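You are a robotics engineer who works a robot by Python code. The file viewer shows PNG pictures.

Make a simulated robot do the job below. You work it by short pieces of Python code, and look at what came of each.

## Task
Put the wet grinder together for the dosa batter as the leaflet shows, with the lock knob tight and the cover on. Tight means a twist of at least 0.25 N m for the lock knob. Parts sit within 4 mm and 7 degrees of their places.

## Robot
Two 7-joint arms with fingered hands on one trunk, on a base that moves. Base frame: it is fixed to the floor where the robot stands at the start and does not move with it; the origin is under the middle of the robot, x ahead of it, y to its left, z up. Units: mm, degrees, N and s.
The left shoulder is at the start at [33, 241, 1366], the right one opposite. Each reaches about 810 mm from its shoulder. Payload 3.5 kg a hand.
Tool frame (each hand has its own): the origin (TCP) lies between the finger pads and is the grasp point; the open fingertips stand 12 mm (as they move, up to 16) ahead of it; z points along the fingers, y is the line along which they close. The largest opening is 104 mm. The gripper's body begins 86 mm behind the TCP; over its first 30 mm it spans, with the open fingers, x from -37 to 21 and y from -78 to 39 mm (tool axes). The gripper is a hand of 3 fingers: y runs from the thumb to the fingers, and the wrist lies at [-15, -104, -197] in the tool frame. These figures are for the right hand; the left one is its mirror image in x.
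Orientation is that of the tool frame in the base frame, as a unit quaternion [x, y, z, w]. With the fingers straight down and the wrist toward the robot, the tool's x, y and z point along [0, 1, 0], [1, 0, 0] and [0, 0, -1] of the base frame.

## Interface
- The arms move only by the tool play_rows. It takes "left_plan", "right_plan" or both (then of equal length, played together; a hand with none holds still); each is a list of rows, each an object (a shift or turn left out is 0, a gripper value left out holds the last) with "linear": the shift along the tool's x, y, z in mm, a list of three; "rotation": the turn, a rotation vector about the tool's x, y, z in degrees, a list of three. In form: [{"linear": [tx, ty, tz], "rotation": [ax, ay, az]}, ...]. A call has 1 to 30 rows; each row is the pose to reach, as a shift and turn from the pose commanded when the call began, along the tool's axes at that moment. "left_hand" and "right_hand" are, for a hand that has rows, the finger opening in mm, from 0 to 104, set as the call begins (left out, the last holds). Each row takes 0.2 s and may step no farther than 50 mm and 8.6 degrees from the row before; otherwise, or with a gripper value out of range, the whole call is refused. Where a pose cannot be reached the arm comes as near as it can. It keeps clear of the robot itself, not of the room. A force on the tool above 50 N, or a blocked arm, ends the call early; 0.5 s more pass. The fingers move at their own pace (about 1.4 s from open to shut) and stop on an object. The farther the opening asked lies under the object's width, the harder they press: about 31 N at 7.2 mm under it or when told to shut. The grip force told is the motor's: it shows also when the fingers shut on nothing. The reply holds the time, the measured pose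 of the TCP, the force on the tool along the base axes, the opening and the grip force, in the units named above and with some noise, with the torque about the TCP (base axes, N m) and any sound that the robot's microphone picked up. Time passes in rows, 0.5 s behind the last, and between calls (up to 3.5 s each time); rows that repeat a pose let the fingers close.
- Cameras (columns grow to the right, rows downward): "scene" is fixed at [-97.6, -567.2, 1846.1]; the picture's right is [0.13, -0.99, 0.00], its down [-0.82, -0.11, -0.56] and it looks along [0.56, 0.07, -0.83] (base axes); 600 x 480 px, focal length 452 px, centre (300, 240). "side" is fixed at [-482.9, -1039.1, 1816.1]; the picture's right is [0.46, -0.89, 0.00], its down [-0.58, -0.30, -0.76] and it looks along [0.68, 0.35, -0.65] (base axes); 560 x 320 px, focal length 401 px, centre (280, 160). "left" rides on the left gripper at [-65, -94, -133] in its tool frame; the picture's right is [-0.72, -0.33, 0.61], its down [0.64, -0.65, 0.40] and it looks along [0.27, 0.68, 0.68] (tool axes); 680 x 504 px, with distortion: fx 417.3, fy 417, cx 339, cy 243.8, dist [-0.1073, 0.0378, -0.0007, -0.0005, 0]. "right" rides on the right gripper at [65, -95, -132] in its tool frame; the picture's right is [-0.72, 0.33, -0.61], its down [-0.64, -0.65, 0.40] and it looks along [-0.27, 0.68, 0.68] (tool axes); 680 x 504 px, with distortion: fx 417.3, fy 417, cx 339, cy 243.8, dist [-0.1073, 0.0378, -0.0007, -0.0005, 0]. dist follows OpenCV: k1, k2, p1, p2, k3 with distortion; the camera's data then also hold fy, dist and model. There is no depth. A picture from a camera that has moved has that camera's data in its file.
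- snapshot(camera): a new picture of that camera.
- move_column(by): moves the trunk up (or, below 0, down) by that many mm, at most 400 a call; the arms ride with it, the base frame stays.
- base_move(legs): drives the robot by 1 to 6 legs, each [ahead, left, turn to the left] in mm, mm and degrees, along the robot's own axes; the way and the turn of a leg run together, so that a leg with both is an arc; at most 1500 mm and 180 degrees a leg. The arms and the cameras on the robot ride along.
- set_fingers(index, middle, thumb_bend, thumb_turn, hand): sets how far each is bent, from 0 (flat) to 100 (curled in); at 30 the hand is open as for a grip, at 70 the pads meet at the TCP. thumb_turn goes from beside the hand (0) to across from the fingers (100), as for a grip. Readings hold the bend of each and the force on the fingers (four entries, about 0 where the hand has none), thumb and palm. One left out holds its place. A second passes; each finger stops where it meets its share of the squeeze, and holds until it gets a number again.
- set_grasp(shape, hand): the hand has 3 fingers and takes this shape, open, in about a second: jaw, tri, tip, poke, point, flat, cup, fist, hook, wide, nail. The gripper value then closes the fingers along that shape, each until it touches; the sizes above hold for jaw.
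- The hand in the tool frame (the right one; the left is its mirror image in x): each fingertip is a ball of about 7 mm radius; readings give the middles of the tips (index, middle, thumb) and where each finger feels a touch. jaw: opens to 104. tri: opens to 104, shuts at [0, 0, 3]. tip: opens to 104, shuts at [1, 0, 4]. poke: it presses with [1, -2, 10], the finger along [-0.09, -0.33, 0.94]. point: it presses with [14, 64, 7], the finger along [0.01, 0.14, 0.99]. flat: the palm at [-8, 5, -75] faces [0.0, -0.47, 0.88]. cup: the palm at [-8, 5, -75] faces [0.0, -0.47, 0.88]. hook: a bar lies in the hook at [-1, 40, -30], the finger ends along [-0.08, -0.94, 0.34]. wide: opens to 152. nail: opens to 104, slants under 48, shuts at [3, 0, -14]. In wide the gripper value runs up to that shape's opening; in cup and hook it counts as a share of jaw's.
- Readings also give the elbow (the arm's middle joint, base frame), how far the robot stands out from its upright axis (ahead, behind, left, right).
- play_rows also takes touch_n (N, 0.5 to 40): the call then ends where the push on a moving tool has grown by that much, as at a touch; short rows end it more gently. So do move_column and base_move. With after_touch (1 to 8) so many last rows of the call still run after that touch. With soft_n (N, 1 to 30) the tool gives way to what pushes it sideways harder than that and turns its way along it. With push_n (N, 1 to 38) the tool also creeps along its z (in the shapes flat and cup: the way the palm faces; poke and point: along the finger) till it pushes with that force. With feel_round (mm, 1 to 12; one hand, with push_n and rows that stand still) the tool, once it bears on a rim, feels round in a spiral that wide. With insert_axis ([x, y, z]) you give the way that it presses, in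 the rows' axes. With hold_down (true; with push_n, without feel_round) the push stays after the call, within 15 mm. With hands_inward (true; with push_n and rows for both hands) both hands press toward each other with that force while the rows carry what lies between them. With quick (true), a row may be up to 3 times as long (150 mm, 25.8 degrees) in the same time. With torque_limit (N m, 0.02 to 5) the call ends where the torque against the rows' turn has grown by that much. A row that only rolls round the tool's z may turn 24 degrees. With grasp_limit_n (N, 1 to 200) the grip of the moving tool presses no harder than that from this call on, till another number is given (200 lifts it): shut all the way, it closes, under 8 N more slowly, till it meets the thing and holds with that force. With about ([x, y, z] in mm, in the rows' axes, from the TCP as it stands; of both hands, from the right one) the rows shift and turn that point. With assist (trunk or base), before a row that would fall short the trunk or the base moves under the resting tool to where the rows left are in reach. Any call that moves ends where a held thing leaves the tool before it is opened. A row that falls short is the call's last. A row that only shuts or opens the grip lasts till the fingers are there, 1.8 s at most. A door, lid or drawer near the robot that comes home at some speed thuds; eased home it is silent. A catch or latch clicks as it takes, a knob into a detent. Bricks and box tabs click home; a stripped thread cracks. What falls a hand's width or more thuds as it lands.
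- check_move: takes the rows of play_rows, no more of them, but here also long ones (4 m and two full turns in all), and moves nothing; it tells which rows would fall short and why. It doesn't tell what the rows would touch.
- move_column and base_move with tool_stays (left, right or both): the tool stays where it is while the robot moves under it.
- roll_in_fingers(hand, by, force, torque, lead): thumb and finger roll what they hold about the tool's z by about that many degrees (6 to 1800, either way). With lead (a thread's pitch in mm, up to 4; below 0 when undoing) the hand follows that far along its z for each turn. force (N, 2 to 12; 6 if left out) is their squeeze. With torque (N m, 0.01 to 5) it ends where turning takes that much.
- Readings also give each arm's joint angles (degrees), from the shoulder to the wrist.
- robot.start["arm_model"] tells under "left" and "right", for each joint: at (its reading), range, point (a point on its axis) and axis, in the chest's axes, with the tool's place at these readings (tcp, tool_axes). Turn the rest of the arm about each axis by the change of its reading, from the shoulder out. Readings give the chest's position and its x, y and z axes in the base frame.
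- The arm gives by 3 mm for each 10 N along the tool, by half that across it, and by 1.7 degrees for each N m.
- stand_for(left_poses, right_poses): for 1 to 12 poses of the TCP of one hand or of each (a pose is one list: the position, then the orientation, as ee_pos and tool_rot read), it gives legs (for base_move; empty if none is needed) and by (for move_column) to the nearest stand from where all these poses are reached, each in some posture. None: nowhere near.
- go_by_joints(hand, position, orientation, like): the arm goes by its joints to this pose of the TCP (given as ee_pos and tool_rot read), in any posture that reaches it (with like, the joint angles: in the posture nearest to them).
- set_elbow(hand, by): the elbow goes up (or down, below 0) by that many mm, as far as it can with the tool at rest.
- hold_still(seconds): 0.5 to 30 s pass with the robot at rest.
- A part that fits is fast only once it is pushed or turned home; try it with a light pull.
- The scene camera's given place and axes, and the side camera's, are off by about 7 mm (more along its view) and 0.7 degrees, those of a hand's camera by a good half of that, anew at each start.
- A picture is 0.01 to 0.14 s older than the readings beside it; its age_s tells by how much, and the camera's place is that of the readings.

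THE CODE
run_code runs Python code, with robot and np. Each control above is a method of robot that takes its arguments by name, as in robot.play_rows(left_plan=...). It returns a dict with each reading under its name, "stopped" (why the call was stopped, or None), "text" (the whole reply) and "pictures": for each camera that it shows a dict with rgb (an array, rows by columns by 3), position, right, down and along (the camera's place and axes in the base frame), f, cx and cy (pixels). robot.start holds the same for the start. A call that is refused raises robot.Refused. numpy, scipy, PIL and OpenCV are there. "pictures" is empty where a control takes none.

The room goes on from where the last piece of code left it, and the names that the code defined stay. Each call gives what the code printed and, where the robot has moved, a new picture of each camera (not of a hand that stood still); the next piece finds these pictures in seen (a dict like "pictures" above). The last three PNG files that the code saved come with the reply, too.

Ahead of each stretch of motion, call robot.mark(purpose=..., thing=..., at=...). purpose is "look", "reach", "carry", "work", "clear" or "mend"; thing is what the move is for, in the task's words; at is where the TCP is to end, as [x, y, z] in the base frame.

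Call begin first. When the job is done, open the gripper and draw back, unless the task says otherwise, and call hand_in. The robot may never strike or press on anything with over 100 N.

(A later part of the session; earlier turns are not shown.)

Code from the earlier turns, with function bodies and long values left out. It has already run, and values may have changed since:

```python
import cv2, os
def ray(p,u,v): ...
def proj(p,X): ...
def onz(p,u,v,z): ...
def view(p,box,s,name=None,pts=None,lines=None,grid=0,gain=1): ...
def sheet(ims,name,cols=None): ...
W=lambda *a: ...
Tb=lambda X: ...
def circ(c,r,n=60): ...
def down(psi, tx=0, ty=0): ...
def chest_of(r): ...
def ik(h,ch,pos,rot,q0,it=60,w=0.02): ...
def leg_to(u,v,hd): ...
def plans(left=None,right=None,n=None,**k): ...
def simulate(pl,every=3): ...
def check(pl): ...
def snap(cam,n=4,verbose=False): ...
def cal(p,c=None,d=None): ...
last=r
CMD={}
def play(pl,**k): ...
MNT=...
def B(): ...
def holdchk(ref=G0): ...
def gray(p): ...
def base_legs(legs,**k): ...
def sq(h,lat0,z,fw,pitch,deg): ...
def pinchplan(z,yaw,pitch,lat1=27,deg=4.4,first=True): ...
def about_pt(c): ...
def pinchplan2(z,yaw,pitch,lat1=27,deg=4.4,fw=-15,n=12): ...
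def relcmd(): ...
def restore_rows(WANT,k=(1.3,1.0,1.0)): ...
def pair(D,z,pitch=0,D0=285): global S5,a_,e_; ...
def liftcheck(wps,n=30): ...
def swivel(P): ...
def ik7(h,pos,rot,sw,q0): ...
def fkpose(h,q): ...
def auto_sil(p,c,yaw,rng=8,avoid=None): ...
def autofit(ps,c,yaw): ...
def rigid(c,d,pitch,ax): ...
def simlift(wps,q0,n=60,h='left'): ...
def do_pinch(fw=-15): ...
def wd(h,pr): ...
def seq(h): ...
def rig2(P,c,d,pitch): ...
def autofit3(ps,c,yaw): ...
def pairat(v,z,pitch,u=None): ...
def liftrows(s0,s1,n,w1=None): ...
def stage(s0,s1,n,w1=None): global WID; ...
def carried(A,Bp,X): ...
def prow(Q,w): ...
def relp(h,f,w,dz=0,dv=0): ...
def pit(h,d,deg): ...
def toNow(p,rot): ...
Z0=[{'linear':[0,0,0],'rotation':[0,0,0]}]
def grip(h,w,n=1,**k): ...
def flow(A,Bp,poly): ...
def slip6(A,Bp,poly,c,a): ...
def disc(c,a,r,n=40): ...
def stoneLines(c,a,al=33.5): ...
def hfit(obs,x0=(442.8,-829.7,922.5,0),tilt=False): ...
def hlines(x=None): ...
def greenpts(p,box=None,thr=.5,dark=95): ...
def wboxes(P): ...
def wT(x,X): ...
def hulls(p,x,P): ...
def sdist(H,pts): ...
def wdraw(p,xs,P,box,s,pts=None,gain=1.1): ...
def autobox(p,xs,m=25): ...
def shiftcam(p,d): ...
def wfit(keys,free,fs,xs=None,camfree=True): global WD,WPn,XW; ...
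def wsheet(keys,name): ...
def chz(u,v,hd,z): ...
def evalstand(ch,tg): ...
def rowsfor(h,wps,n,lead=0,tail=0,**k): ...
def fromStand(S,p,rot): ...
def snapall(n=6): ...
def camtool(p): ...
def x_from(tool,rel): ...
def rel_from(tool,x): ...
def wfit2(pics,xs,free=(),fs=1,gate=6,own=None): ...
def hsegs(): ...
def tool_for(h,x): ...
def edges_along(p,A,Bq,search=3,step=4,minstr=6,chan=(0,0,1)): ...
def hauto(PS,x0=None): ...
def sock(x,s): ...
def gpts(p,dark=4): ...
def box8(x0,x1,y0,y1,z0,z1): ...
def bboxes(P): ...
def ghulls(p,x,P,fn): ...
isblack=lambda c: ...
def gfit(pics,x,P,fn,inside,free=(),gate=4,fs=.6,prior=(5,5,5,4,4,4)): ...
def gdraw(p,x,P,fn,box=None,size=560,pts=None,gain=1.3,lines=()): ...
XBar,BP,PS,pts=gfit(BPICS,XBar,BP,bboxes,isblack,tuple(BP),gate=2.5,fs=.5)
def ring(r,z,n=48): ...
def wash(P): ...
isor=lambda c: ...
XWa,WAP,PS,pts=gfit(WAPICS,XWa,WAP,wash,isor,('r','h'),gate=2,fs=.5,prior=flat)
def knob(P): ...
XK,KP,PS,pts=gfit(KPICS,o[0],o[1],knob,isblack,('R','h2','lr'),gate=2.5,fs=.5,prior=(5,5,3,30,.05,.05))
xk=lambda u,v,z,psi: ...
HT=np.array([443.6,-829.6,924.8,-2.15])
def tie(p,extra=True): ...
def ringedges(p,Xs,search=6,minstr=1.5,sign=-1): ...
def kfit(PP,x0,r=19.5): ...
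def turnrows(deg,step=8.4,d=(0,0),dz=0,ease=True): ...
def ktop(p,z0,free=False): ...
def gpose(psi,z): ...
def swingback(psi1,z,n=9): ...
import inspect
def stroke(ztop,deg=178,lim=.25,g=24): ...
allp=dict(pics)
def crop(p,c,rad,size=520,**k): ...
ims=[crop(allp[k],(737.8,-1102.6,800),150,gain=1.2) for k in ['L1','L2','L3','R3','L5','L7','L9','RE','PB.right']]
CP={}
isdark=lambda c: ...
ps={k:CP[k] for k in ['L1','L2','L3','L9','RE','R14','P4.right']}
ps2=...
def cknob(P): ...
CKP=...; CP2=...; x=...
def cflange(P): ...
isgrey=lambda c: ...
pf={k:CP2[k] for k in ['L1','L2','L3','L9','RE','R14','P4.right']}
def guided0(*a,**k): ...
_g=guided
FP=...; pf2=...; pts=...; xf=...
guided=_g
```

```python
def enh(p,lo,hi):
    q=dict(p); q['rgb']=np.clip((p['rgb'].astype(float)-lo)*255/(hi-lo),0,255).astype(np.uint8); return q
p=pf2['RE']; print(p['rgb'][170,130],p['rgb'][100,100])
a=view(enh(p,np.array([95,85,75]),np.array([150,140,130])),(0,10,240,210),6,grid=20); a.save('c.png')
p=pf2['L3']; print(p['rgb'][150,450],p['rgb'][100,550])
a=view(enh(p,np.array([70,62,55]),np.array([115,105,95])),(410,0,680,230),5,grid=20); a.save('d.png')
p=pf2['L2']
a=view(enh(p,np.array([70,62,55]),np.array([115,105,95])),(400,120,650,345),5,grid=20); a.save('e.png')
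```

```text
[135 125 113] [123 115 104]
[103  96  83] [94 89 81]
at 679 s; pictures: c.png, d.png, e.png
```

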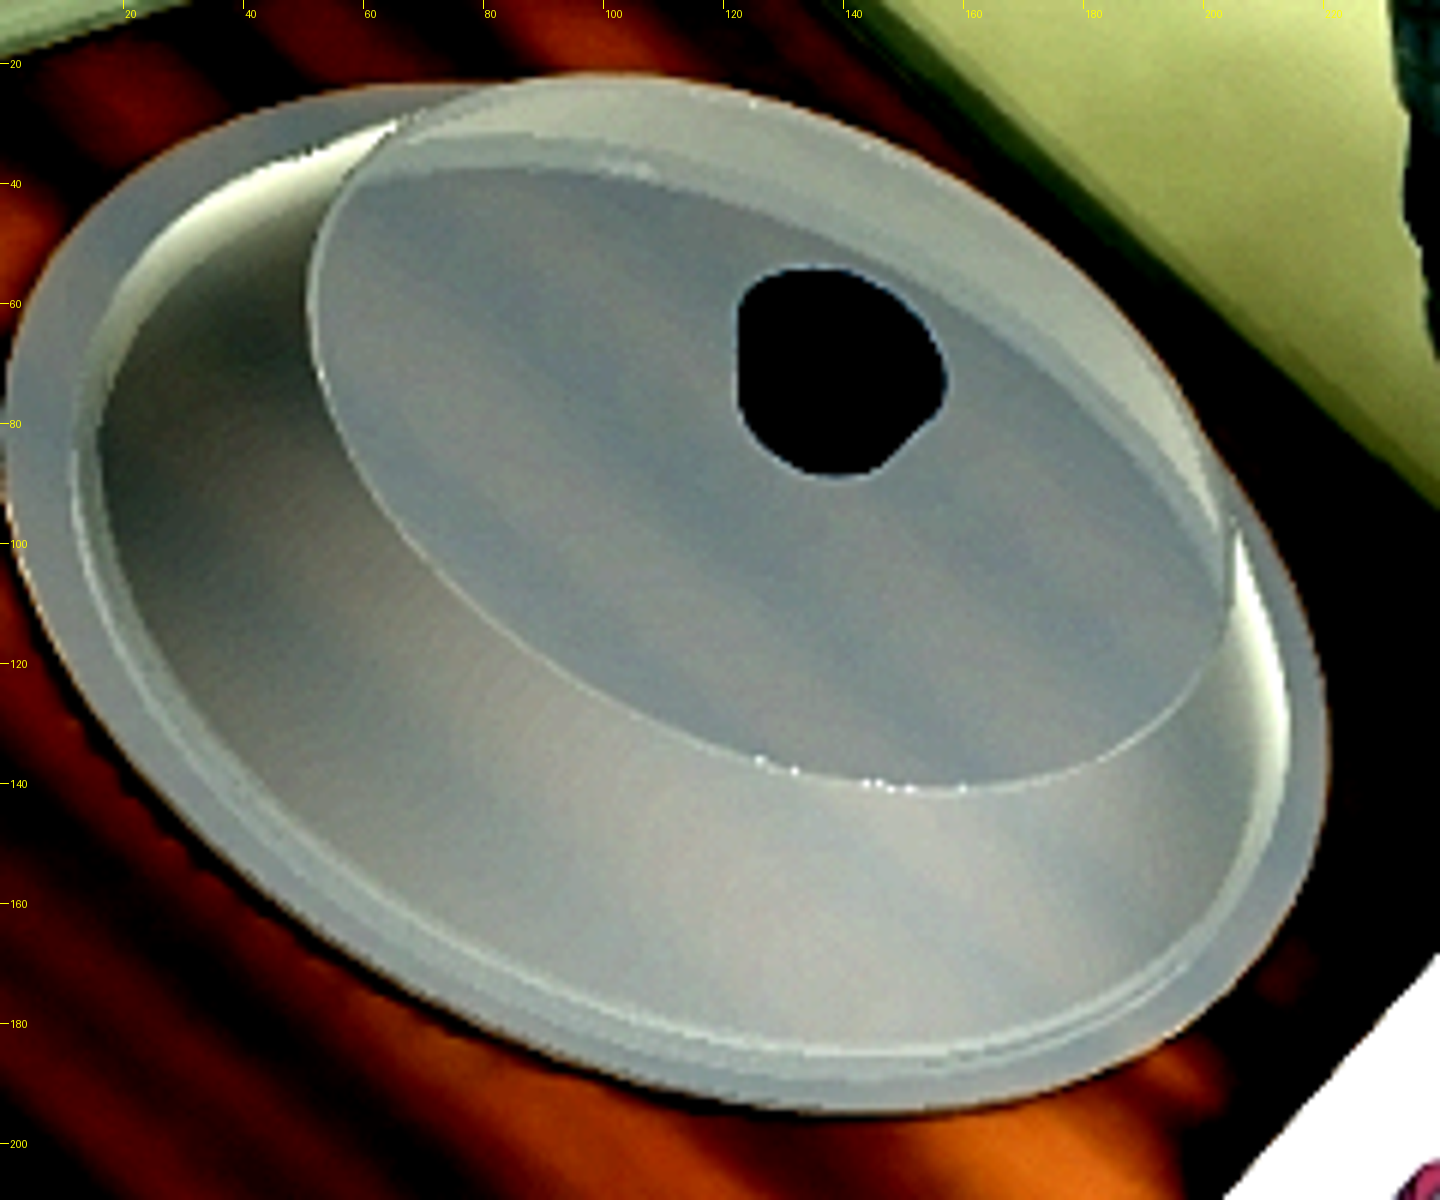

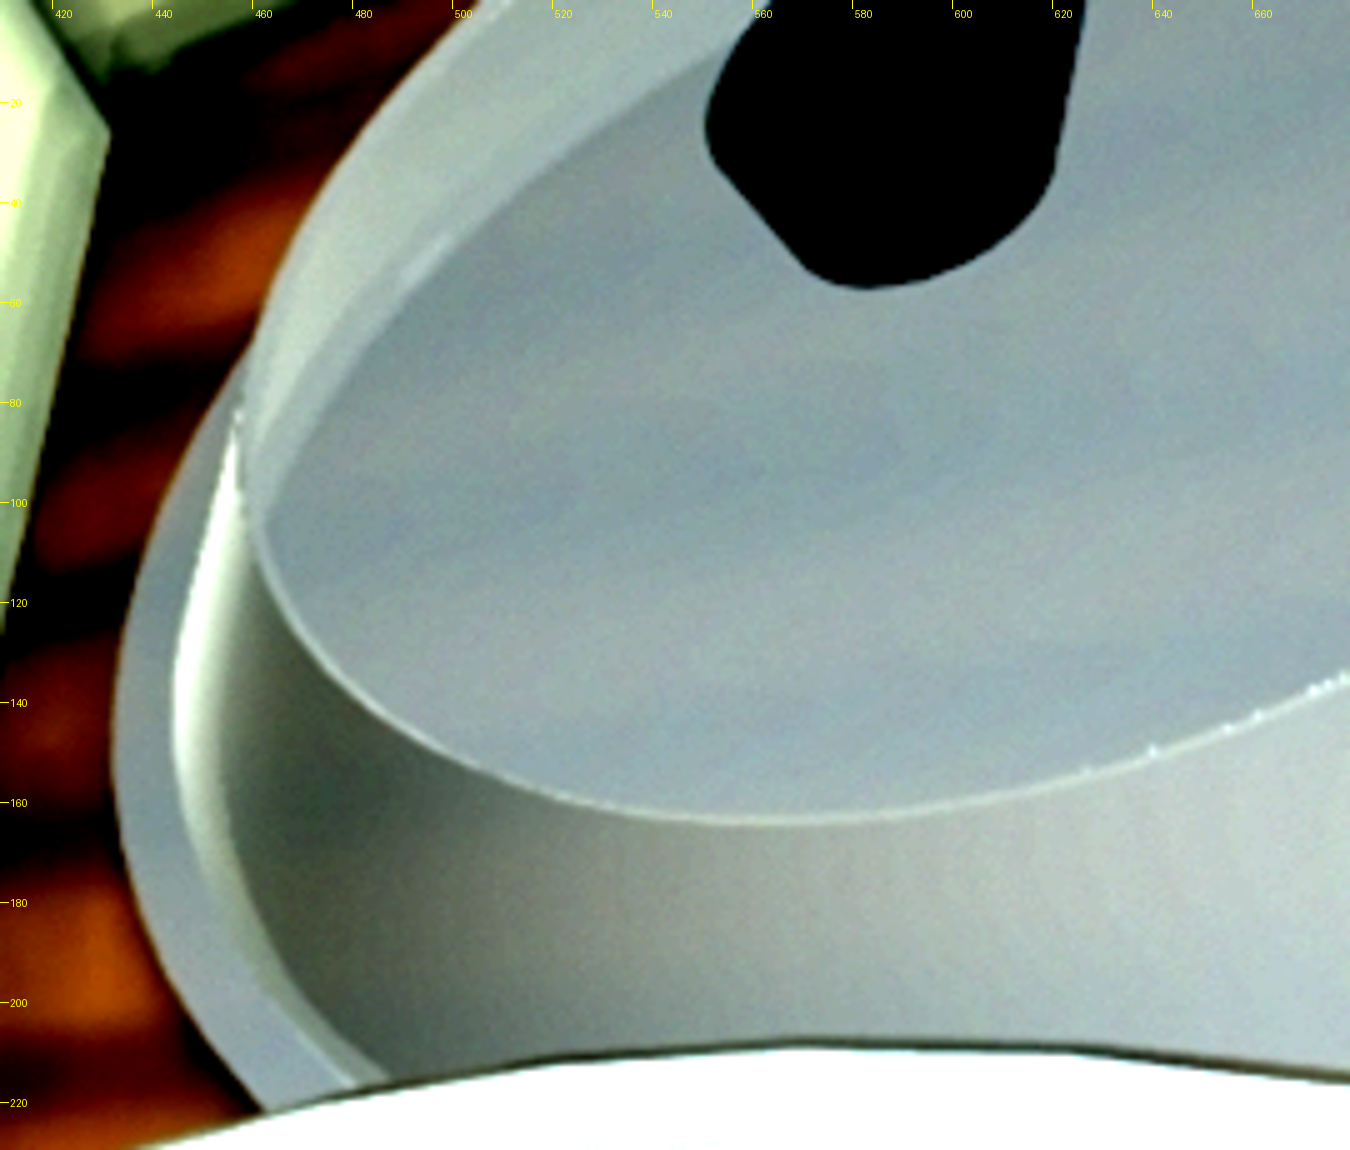

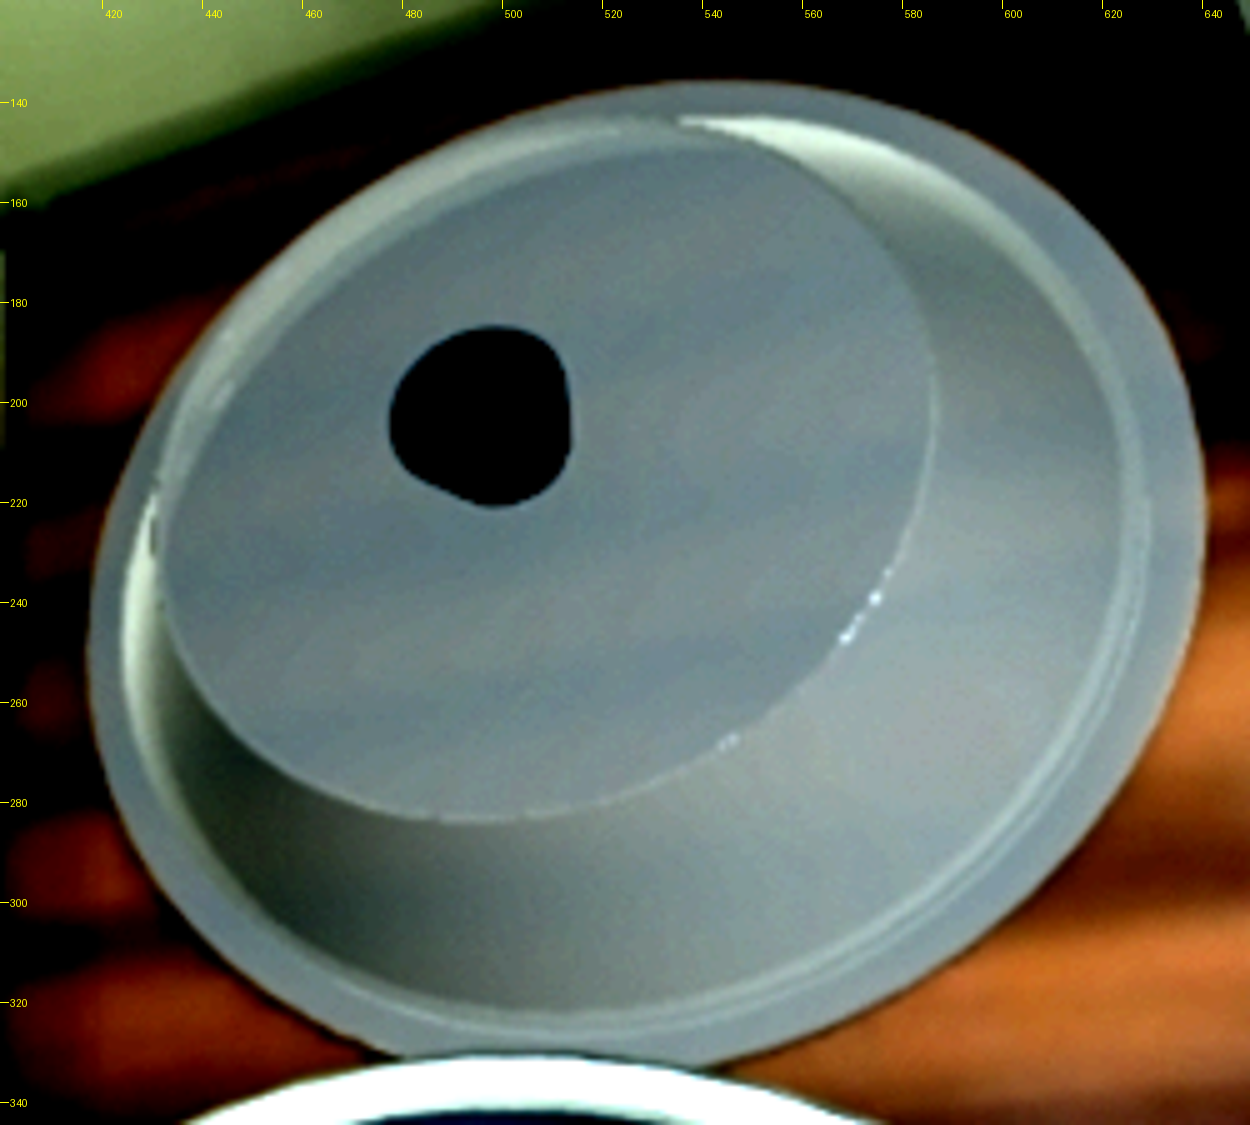

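```python
c=np.array([738,-1103.1])
def rad(p,u,v,z): return round(float(np.linalg.norm(Tb(onz(p,u,v,z))[:2]-c)),1)
p=pf2['RE']
for z in (764,766,770,773):
    print(z,'far inner edge',rad(p,85,37.3,z),rad(p,130,44,z),'far band top',rad(p,85,31.6,z),'near bright in',rad(p,140,184,z),'near bright out',rad(p,140,186,z),'near band out',rad(p,140,190,z),'left',rad(p,15.5,84,z),rad(p,11.3,84,z))
print('top ring',[rad(p,*uv,818.2) for uv in[(50.5,60),(150,141.5),(102,21.7),(204.5,105)]])
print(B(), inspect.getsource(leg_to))
```

```text
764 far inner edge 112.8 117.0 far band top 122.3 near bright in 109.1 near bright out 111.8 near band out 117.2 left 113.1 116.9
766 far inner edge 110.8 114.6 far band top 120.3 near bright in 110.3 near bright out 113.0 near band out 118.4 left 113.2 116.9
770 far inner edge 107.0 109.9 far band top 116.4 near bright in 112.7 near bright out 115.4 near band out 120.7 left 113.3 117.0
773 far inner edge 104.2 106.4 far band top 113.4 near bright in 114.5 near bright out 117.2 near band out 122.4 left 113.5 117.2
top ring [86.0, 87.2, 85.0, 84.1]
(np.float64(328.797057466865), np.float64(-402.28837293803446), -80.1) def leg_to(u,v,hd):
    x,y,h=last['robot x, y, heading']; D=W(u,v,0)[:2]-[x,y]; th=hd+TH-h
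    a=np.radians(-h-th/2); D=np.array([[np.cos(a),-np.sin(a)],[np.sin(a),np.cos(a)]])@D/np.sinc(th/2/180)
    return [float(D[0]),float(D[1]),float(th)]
at 679 s; pictures: none, as the robot has not moved
```

```python
Q0s={h:np.array(last[h+'_joint angles']) for h in('left','right')}
def ev(ch,psi1,psi2,verbose=False):
    tg=[((738,-1103,900),psi1),((738,-1103,832),psi1),((738,-1080,1000),psi1),((640,-990,1110),(psi1+psi2)/2),((443.6,-829.6,1110),psi2),((443.6,-829.6,1041),psi2)]
    q=Q0s['left'].copy(); ms=[];es=[];el=[]
    for p,ps_ in tg:
        q,e,m,P=ik('left',ch,W(np.array(p,float)),down(ps_,-2),q,it=30); ms.append(m); es.append(e); el.append(P[3][0])
        if verbose: print(p,round(e),round(m),q.round(),P[3].round(),P[0].round(),P[-1].round())
    return (round(min(ms),1) if max(es)<1 else -round(max(es))),round(max(el)),np.round(ms).tolist()
ch=chest_of(last)
for ps1 in(-60,-75,-90,-105,-120):
    print(ps1,ev(ch,ps1,ps1-20))
ev(ch,-80,-110,True)
for z in(1236,1180,1130):
  for (u,v,hd) in[(329,-402,-80),(400,-410,-80),(450,-410,-85),(450,-410,-75),(500,-410,-90)]:
    best=max((ev(chz(u,v,hd,z),a,b),a,b) for a,b in[(-70,-100),(-85,-115),(-100,-130),(-100,-100),(-85,-85)])
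    print(z,u,v,hd,best)
```

```text
-60 (-958, 629, [3.0, 3.0, 2.0, 6.0, 0.0, 0.0])
-75 (-65, 780, [17.0, 17.0, 30.0, 42.0, 22.0, 20.0])
-90 (-77, 784, [20.0, 21.0, 15.0, 46.0, 22.0, 20.0])
-105 (-90, 777, [18.0, 18.0, 18.0, 44.0, 25.0, 23.0])
-120 (-104, 777, [18.0, 18.0, 25.0, 39.0, 30.0, 28.0])
(738, -1103, 900) 30 25 [ 76.  16. -64.  27.  54. -40.  13.] [ 685. -683. 1140.] [ 512. -427. 1231.] [ 726. -992. 1044.]
(738, -1103, 832) 46 22 [ 75.  16. -95.  24.  77. -25.  20.] [ 680. -678. 1122.] [ 512. -427. 1231.] [ 724. -972.  976.]
(738, -1080, 1000) 0 27 [ 90.  20. -81.  29.  74. -50.  12.] [ 702. -690. 1205.] [ 512. -427. 1231.] [  740. -1002.  1151.]
(640, -990, 1110) 0 47 [ 97.  39. -78.  81.  71. -68.  29.] [ 785. -635. 1243.] [ 512. -427. 1231.] [ 662. -915. 1261.]
(443.6, -829.6, 1110) 0 22 [103.  33. -82. 122.  67. -77.  62.] [ 762. -653. 1267.] [ 512. -427. 1231.] [ 484. -763. 1261.]
(443.6, -829.6, 1041) 0 20 [ 94.  34. -87. 124.  55. -74.  64.] [ 765. -653. 1223.] [ 512. -427. 1231.] [ 484. -763. 1192.]
1236 329 -402 -80 ((-51, 791, [23.0, 22.0, 33.0, 47.0, 21.0, 19.0]), -85, -115)
1236 400 -410 -80 ((-23, 825, [14.0, 17.0, 44.0, 33.0, 25.0, 23.0]), -70, -100)
1236 450 -410 -85 ((np.float64(23.8), 862, [40.0, 24.0, 45.0, 32.0, 26.0, 24.0]), -85, -115)
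1236 450 -410 -75 ((-61, 853, [21.0, 21.0, 32.0, 44.0, 32.0, 33.0]), -100, -130)
1236 500 -410 -90 ((np.float64(26.8), 898, [47.0, 40.0, 46.0, 35.0, 29.0, 27.0]), -100, -130)
1180 329 -402 -80 ((-2, 784, [32.0, 9.0, 42.0, 28.0, 20.0, 15.0]), -70, -100)
1180 400 -410 -80 ((np.float64(23.7), 830, [41.0, 36.0, 42.0, 27.0, 25.0, 24.0]), -85, -85)
1180 450 -410 -85 ((np.float64(24.1), 861, [47.0, 45.0, 38.0, 25.0, 24.0, 27.0]), -85, -85)
1180 450 -410 -75 ((np.float64(15.5), 851, [27.0, 15.0, 36.0, 33.0, 29.0, 29.0]), -85, -115)
1180 500 -410 -90 ((np.float64(26.7), 902, [51.0, 51.0, 40.0, 28.0, 27.0, 27.0]), -100, -100)
1130 329 -402 -80 ((np.float64(18.4), 793, [36.0, 28.0, 41.0, 30.0, 26.0, 18.0]), -100, -130)
1130 400 -410 -80 ((np.float64(22.9), 835, [46.0, 45.0, 37.0, 25.0, 23.0, 24.0]), -85, -85)
1130 450 -410 -85 ((np.float64(23.3), 876, [47.0, 52.0, 38.0, 28.0, 26.0, 23.0]), -100, -100)
1130 450 -410 -75 ((np.float64(30.4), 860, [34.0, 32.0, 39.0, 34.0, 30.0, 32.0]), -100, -130)
1130 500 -410 -90 ((np.float64(24.6), 916, [44.0, 53.0, 36.0, 26.0, 25.0, 27.0]), -100, -100)
at 679 s; pictures: none, as the robot has not moved
```

```python
S=snapall(4)
sd_=S['side']
def onu(p,a,b,u):
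    o,d=ray(p,a,b); o=Tb(o); d=Tb(d*1000)/1000; return (o+d*(u-o[0])/d[0]).round()
view(sd_,(130,0,450,320),4,'c.png',grid=20)
for uv in[(240,40),(247,100),(246,145),(235,160)]: print(uv,[onu(sd_,*uv,u).tolist() for u in(200,340,480)])
from matplotlib.path import Path as MP
```

```text
(240, 40) [[200.0, -569.0, 1344.0], [340.0, -540.0, 1281.0], [480.0, -511.0, 1217.0]]
(247, 100) [[200.0, -579.0, 1152.0], [340.0, -551.0, 1063.0], [480.0, -523.0, 974.0]]
(246, 145) [[200.0, -566.0, 976.0], [340.0, -537.0, 863.0], [480.0, -507.0, 749.0]]
(235, 160) [[200.0, -524.0, 906.0], [340.0, -489.0, 783.0], [480.0, -454.0, 661.0]]
Traceback (most recent call last):
  File "code298", line 7, in <module>
    from matplotlib.path import Path as MP
ModuleNotFoundError: No module named 'matplotlib'
at 679 s; pictures: c.png
```

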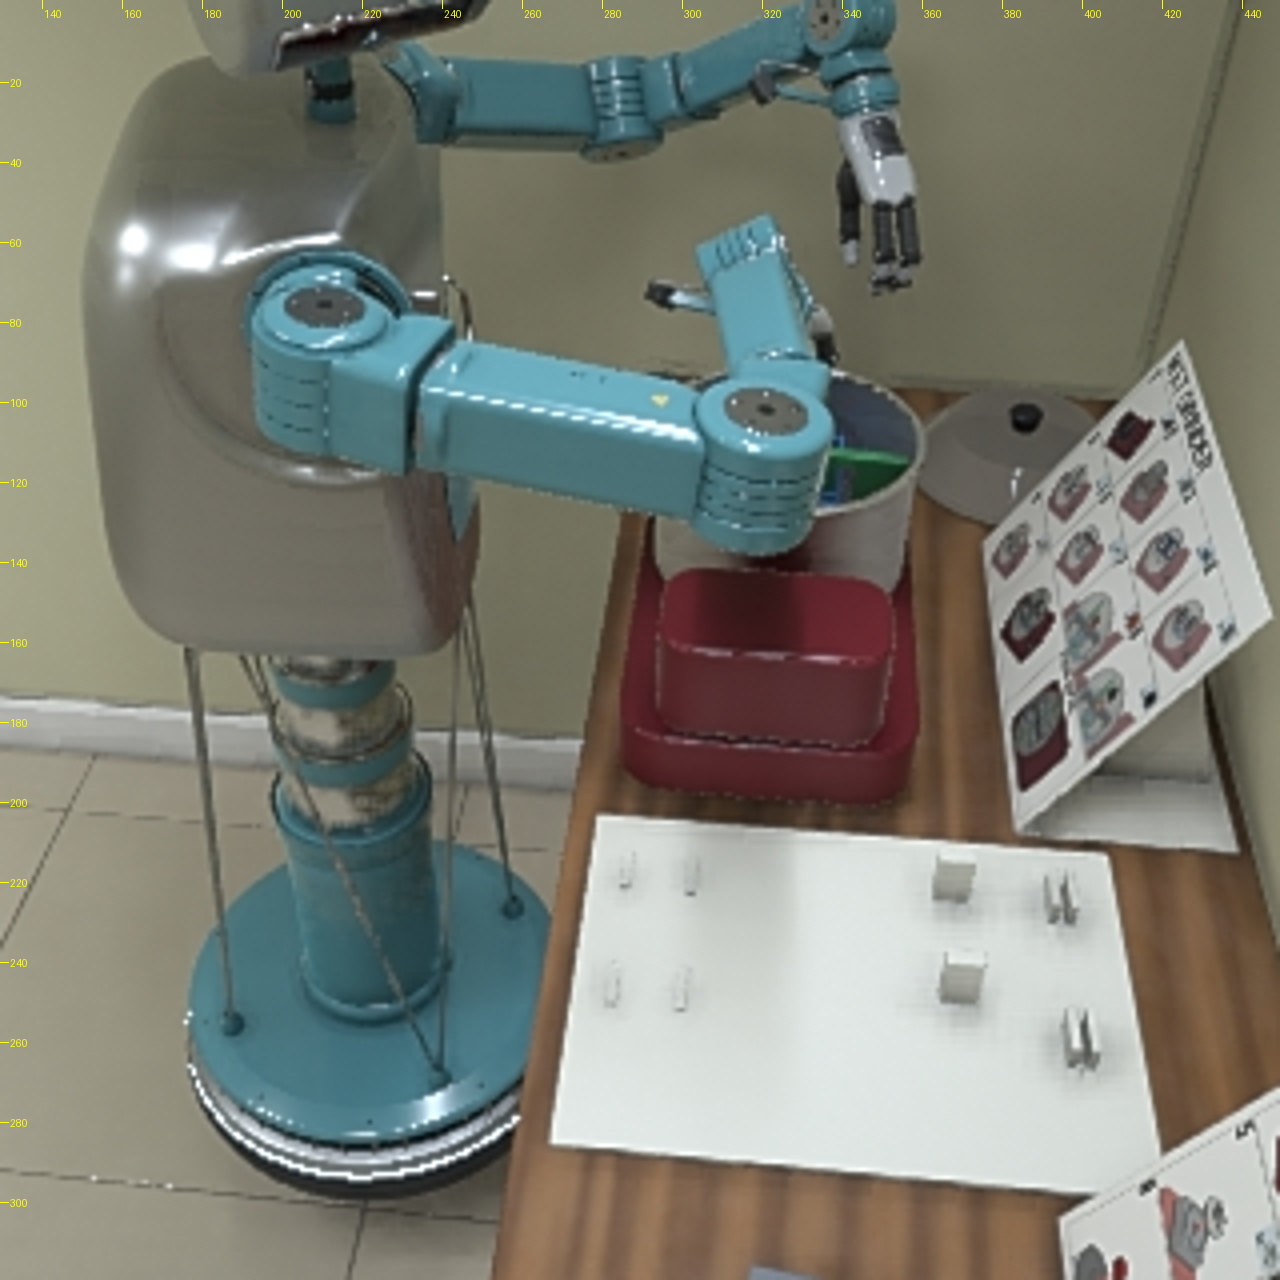

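```python
mask=np.zeros((504,680),np.uint8)
cv2.fillPoly(mask,[np.array([(270,270),(330,215),(440,150),(500,145),(680,190),(680,504),(535,504),(510,400),(400,455),(240,470),(230,400),(330,350)])],1)
RR=cal(snap('right',1)); LL=cal(snap('left',1))
def fakecam(h,p,rot):
    q=dict(RR if h=='right' else LL); q['position']=W(np.array(p,float))+rot.apply(MNT[h][0]); A=(rot*MNT[h][1]).as_matrix(); q['right'],q['down'],q['along']=A.T; return q
def vis(h,p,rot,X):
    q=fakecam(h,p,rot); d=X-q['position']; zc=d@q['along']; ok=(zc>50)&(np.hypot(d@q['right'],d@q['down'])<1.15*np.abs(zc)); uv=proj(q,X)
    ok&=(uv[:,0]>8)&(uv[:,0]<672)&(uv[:,1]>8)&(uv[:,1]<496); iu=np.clip(uv[:,0],0,679).astype(int); iv=np.clip(uv[:,1],0,503).astype(int)
    if h=='left': iu=679-iu
    return (ok&(mask[iv,iu]==0)),q
DC=np.array([443.6,-829.6,0])
X=W(np.r_[ring(128,980,36),ring(128,1040,36)]+DC)
chL=chz(329,-402,-80,1128); chH=chest_of(last); out=[]
for u in(130,180,230):
 for v in(-700,-750,-800,-850,-900):
  for z in(990,1030,1080):
   for ps_ in range(-75,31,15):
    for tx in(-2,-15,15):
        ok,q=vis('right',(u,v,z),down(ps_,tx),X)
        if ok.mean()>.75:
            c=Tb(q['position']); el=np.degrees(np.arctan2(c[2]-980,np.linalg.norm(c[:2]-DC[:2])))
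            out.append((round(ok.mean(),2),u,v,z,ps_,tx,round(el),round(np.linalg.norm(c-DC-[0,0,980]))))
out.sort(reverse=True); print(len(out))
for o in out[:45]:
    rot=down(o[4],o[5]); q1,e1,m1,P1_=ik('right',chH,W(o[1],o[2],o[3]+108),rot,Q0s['right'],it=30); q2,e2,m2,P2_=ik('right',chL,W(o[1],o[2],o[3]),rot,q1,it=30)
    print(o,round(e1),round(m1),round(e2),round(m2),q2.round().tolist())
```

```text
21
(np.float64(0.89), 130, -750, 1080, -30, -15, 25, 482) 0 3 22 0 [116.0, 111.0, -62.0, 144.0, 129.0, -62.0, -9.0]
(np.float64(0.89), 130, -850, 1080, -15, -15, 26, 471) 0 31 0 22 [97.0, 90.0, -57.0, 122.0, 130.0, -66.0, -31.0]
(np.float64(0.88), 180, -800, 1080, -30, -15, 29, 423) 0 9 0 0 [104.0, 92.0, -56.0, 144.0, 113.0, -58.0, 7.0]
(np.float64(0.86), 230, -700, 1080, -60, -15, 30, 404) 121 0 144 0 [134.0, 65.0, -46.0, 144.0, 109.0, -89.0, 88.0]
(np.float64(0.86), 180, -700, 1080, -45, -15, 27, 453) 108 0 142 0 [123.0, 112.0, -45.0, 144.0, 128.0, -64.0, 27.0]
(np.float64(0.86), 130, -900, 1080, 0, -15, 25, 484) 0 32 0 33 [89.0, 73.0, -48.0, 102.0, 130.0, -82.0, -45.0]
(np.float64(0.85), 180, -750, 1080, -45, -15, 29, 426) 54 0 104 0 [111.0, 101.0, -48.0, 144.0, 110.0, -62.0, 31.0]
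(np.float64(0.85), 180, -900, 1080, -15, -15, 29, 421) 0 40 0 29 [93.0, 74.0, -53.0, 115.0, 118.0, -67.0, -22.0]
(np.float64(0.85), 130, -700, 1080, -45, -15, 25, 488) 77 0 100 0 [130.0, 123.0, -55.0, 144.0, 132.0, -70.0, 10.0]
(np.float64(0.83), 130, -800, 1080, -30, -15, 26, 464) 0 12 0 4 [108.0, 103.0, -61.0, 140.0, 123.0, -59.0, -10.0]
(np.float64(0.82), 230, -900, 1080, -15, -15, 33, 378) 0 38 0 27 [96.0, 66.0, -55.0, 117.0, 111.0, -65.0, -13.0]
(np.float64(0.79), 230, -850, 1080, -30, -15, 34, 368) 0 17 0 8 [103.0, 75.0, -59.0, 136.0, 98.0, -60.0, 17.0]
(np.float64(0.79), 180, -900, 1080, 0, -15, 28, 439) 0 36 0 37 [90.0, 67.0, -47.0, 106.0, 125.0, -78.0, -37.0]
(np.float64(0.79), 130, -700, 1080, -30, -15, 24, 505) 30 0 63 0 [127.0, 119.0, -62.0, 144.0, 137.0, -68.0, -7.0]
(np.float64(0.78), 230, -850, 1080, -15, -15, 32, 385) 0 26 0 16 [98.0, 72.0, -55.0, 128.0, 112.0, -62.0, -7.0]
(np.float64(0.78), 180, -750, 1080, -30, -15, 27, 443) 4 0 59 0 [110.0, 100.0, -54.0, 144.0, 120.0, -57.0, 8.0]
(np.float64(0.78), 180, -850, 1080, -15, -15, 29, 427) 0 28 0 18 [96.0, 82.0, -54.0, 126.0, 122.0, -63.0, -19.0]
(np.float64(0.78), 130, -900, 1030, 0, -15, 19, 465) 0 34 0 34 [82.0, 76.0, -50.0, 105.0, 130.0, -76.0, -51.0]
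(np.float64(0.76), 230, -900, 1080, 0, -15, 31, 395) 0 40 0 36 [92.0, 60.0, -49.0, 108.0, 120.0, -75.0, -30.0]
(np.float64(0.76), 130, -750, 1030, -30, -15, 19, 463) 7 0 60 0 [113.0, 118.0, -74.0, 144.0, 123.0, -54.0, -17.0]
(np.float64(0.76), 130, -800, 1080, -15, -15, 25, 481) 0 21 0 12 [105.0, 98.0, -62.0, 132.0, 134.0, -64.0, -29.0]
at 679 s; pictures: none, as the robot has not moved
```

```python
def cpose(c,psi,z):
    rot=down(psi,-2); off=Tb(rot.apply([1.8,-2.0,0])); return np.array([c[0]-off[0],c[1]-off[1],z]),rot
CC=np.array([737.95,-1102.9])
pR0=Tb(CMD['right'][0])
pg,rg=cpose(CC,-85,832); print(pg)
pl=plans(left=[((660,-1000,1070),down(-112,-1)),((pg[0]-2,pg[1]+14,1005),rg)],
         right=[(pR0+[0,0,45],None),((360,-850,1095),down(-23,-8)),((190,-890,1085),down(-15,-15))],v=36)
n=len(pl['left_plan']); 
pl={'left_plan':plans(left=[((660,-1000,1070),down(-112,-1)),((pg[0]-2,pg[1]+14,1005),rg)],n=n+2)['left_plan'],'right_plan':Z0*2+pl['right_plan']}
print(n); simulate(pl,2); check(pl)
```

```text
[  736.3 -1105.    832. ]
12
left 14 rows
   1 [ 577. -908. 1090.] 0 31 [ 77.  36. -48.  87.  86. -84. -23.] elb [ 777. -633. 1165.]
   3 [ 603. -935. 1086.] 0 36 [ 79.  37. -52.  83.  83. -79. -16.] elb [ 783. -631. 1175.]
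   5 [ 630. -965. 1079.] 0 41 [ 81.  37. -55.  78.  78. -74. -10.] elb [ 781. -634. 1182.]
   7 [ 658. -997. 1071.] 0 44 [ 83.  35. -58.  70.  73. -71.  -4.] elb [ 773. -642. 1187.]
   9 [  687. -1032.  1053.] 0 49 [ 84.  31. -60.  58.  68. -66.   0.] elb [ 756. -657. 1190.]
   11 [  718. -1071.  1023.] 0 36 [ 86.  22. -61.  38.  64. -58.   1.] elb [ 716. -682. 1194.]
   13 [  734. -1091.  1005.] 4 11 [ 89.  12. -60.  13.  64. -51.  -6.] elb [ 665. -704. 1211.]
right 14 rows
   1 [ 447. -826. 1007.] 0 32 [ 89.  23. -88. 112.  56. -63.  46.] elb [  64. -797. 1194.]
   3 [ 447. -826. 1042.] 0 32 [ 91.  23. -84. 112.  61. -66.  45.] elb [  65. -798. 1211.]
   5 [ 414. -835. 1082.] 0 28 [ 94.  31. -80. 116.  69. -65.  37.] elb [  24. -791. 1226.]
   7 [ 346. -854. 1095.] 0 24 [ 91.  46. -75. 120.  79. -58.  18.] elb [ -51. -759. 1218.]
   9 [ 286. -868. 1094.] 0 25 [ 86.  58. -71. 119.  91. -53.  -1.] elb [-101. -720. 1209.]
   11 [ 223. -883. 1090.] 0 29 [ 80.  67. -66. 115. 106. -53. -22.] elb [-136. -681. 1203.]
   13 [ 190. -890. 1085.] 0 32 [ 75.  71. -62. 112. 112. -54. -32.] elb [-148. -663. 1201.]
left hand would fall short: row 14 (row 14: the arm is stretched; short by 7.0 mm and 1.0 degrees; the last pose is in reach with the trunk moved by -50.0 mm; with assist the robot looks for a place from which the rows are in reach)
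left fingertips at the last pose, as now bent (base frame): [[1092.0, -772.0, 1003.0], [1107.0, -764.0, 1003.0], [1071.0, -718.0, 1001.0]]
right fingertips at the last pose, as now bent (base frame): [[525.0, -749.0, 1087.0], [530.0, -767.0, 1087.0], [477.0, -761.0, 1075.0]]
at 679 s; pictures: scene, side
```

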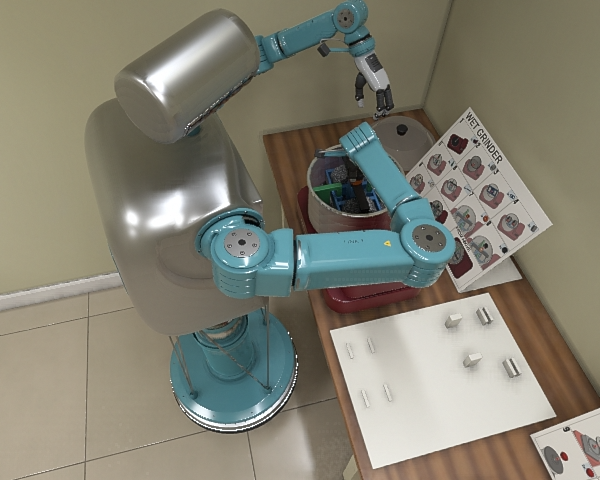

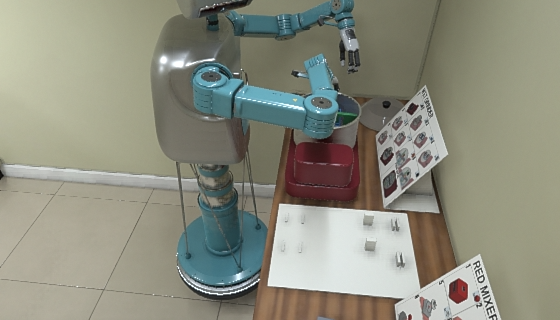

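```python
lw=[((655,-990,1068),down(-114,-1)),((724,-1070,1022),rg)]
pl={'left_plan':plans(left=lw,n=14)['left_plan'],'right_plan':pl['right_plan']}
txt=robot.check_move(**pl)['text']; print(txt)
if txt.startswith('every row'):
    robot.mark(purpose='clear',thing='lock knob',at=W(190,-890,1085).tolist())
    r=play(pl,right_hand=70,left_hand=68)
    PK=snapall(4)
    view(PK['right'],(0,0,680,504),1.6,'c.png',lines=[circ((443.6,-829.6,980),119),circ((443.6,-829.6,980),125)])
```

```text
every row is in reach
left fingertips at the last pose, as now bent (base frame): [[1074.0, -756.0, 1020.0], [1089.0, -749.0, 1020.0], [1054.0, -702.0, 1018.0]]
right fingertips at the last pose, as now bent (base frame): [[525.0, -749.0, 1087.0], [530.0, -767.0, 1087.0], [477.0, -761.0, 1075.0]]
t 683.1 stopped: None | base [ 328.8 -402.3] -80.1 chest [ 336.5 -434.7 1235.3] pitch 6.0
  left [  724.  -1069.3  1021.6] psi -85.0 lean [ 0.3 -2.1] F [-0.6 -0.1  1.1] M [-0.009, 0.004, 0.01] w 66.6 g 0.0
     q [ 81.  20. -47.  41.  47. -63.   7.] elbow [ 711. -679. 1176.] ff [0.0, 0.0, 0.0, 0.1, 0.0, 0.0]
  right [ 190.4 -890.  1086.2] psi -15.0 lean [14.1 -4.2] F [-0.1 -0.5  0.3] M [-0.019, 0.007, 0.02] w 70.9 g 0.0
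     q [ 81.  72. -69. 112. 114. -52. -33.] elbow [-150. -661. 1212.] ff [0.0, 0.1, 0.1, 0.1, 0.0, 0.0]
  >> left joints allow a turn about the tool's z of: [20.0, -50.0]
  >> right joints allow a turn about the tool's z of: [170.0, -160.0]
  >> stops so far: 2, the hardest at 54 N
at 683 s; pictures: scene, right, left, side, c.png
```

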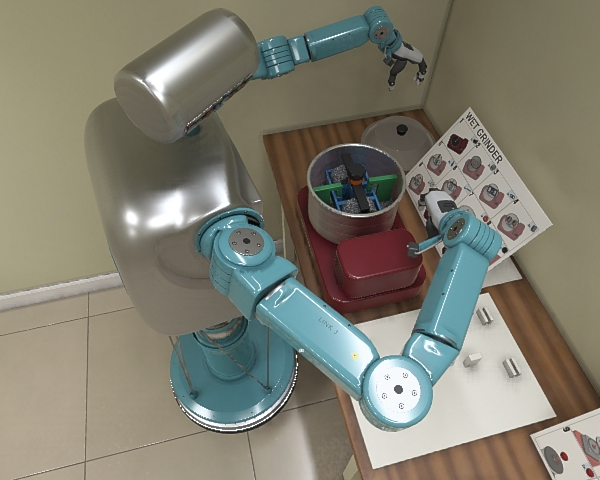

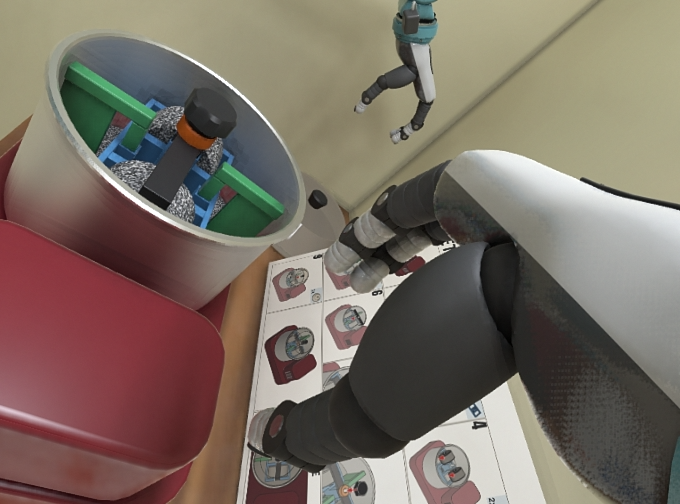

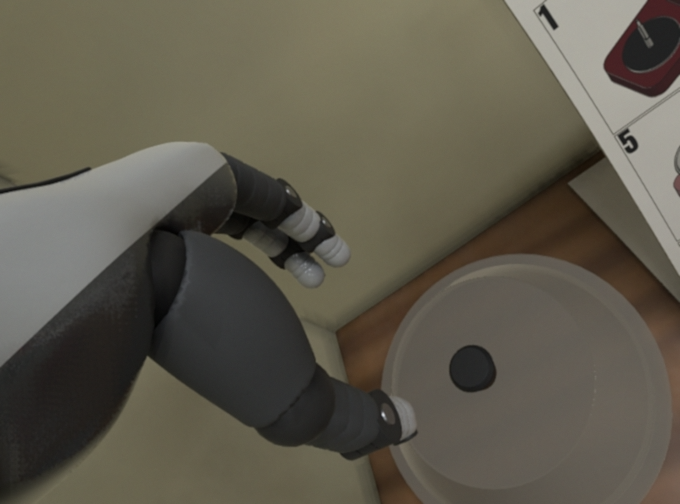

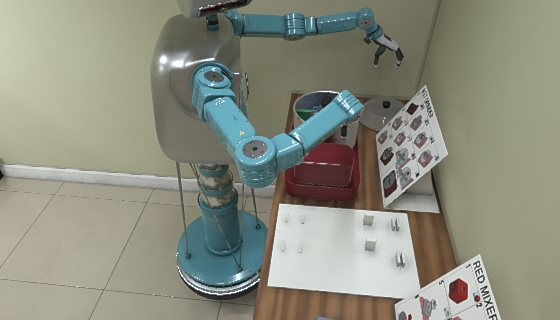

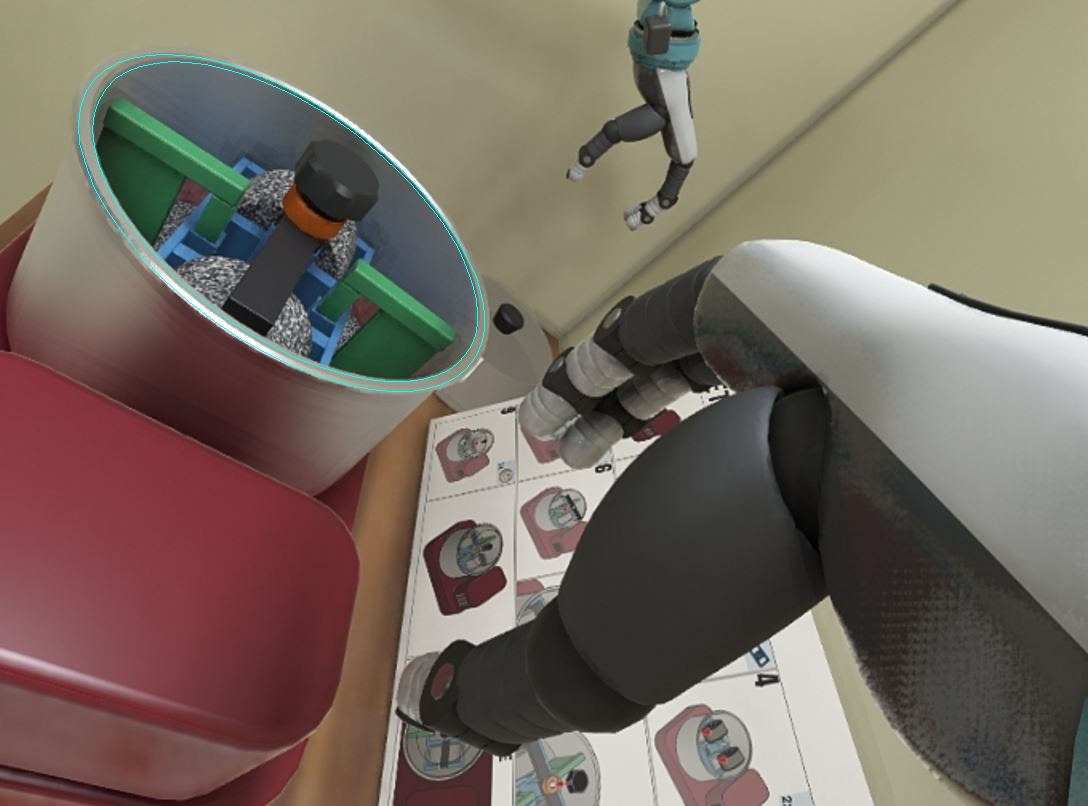

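```python
PR=cal(snap('right',8))
view(PR,(40,20,320,260),5,'c.png',gain=1.4)
view(PR,(160,75,250,165),12,'d.png',gain=2.0)
print(HT, KP, WAP, BP)
```

```text
[ 443.6 -829.6  924.8   -2.1] {'r': 19.5, 'R': np.float64(23.702739871753476), 'h': 24, 'h2': np.float64(18.019761143049013), 'lr': np.float64(8.028992175527152)} {'r': np.float64(18.03973153910522), 'h': np.float64(12.630385563986376)} {'L': np.float64(97.6819983338589), 'w': np.float64(11.641976537462645), 'h': np.float64(9.195175343563333), 'c': np.float64(13.904584747848926), 'lx': np.float64(92.20981198116375), 'la': np.float64(3.2771594064939658), 'lb': np.float64(4.156207668262368), 'lh': np.float64(58.44345622027066)}
at 683 s; pictures: c.png, d.png
```

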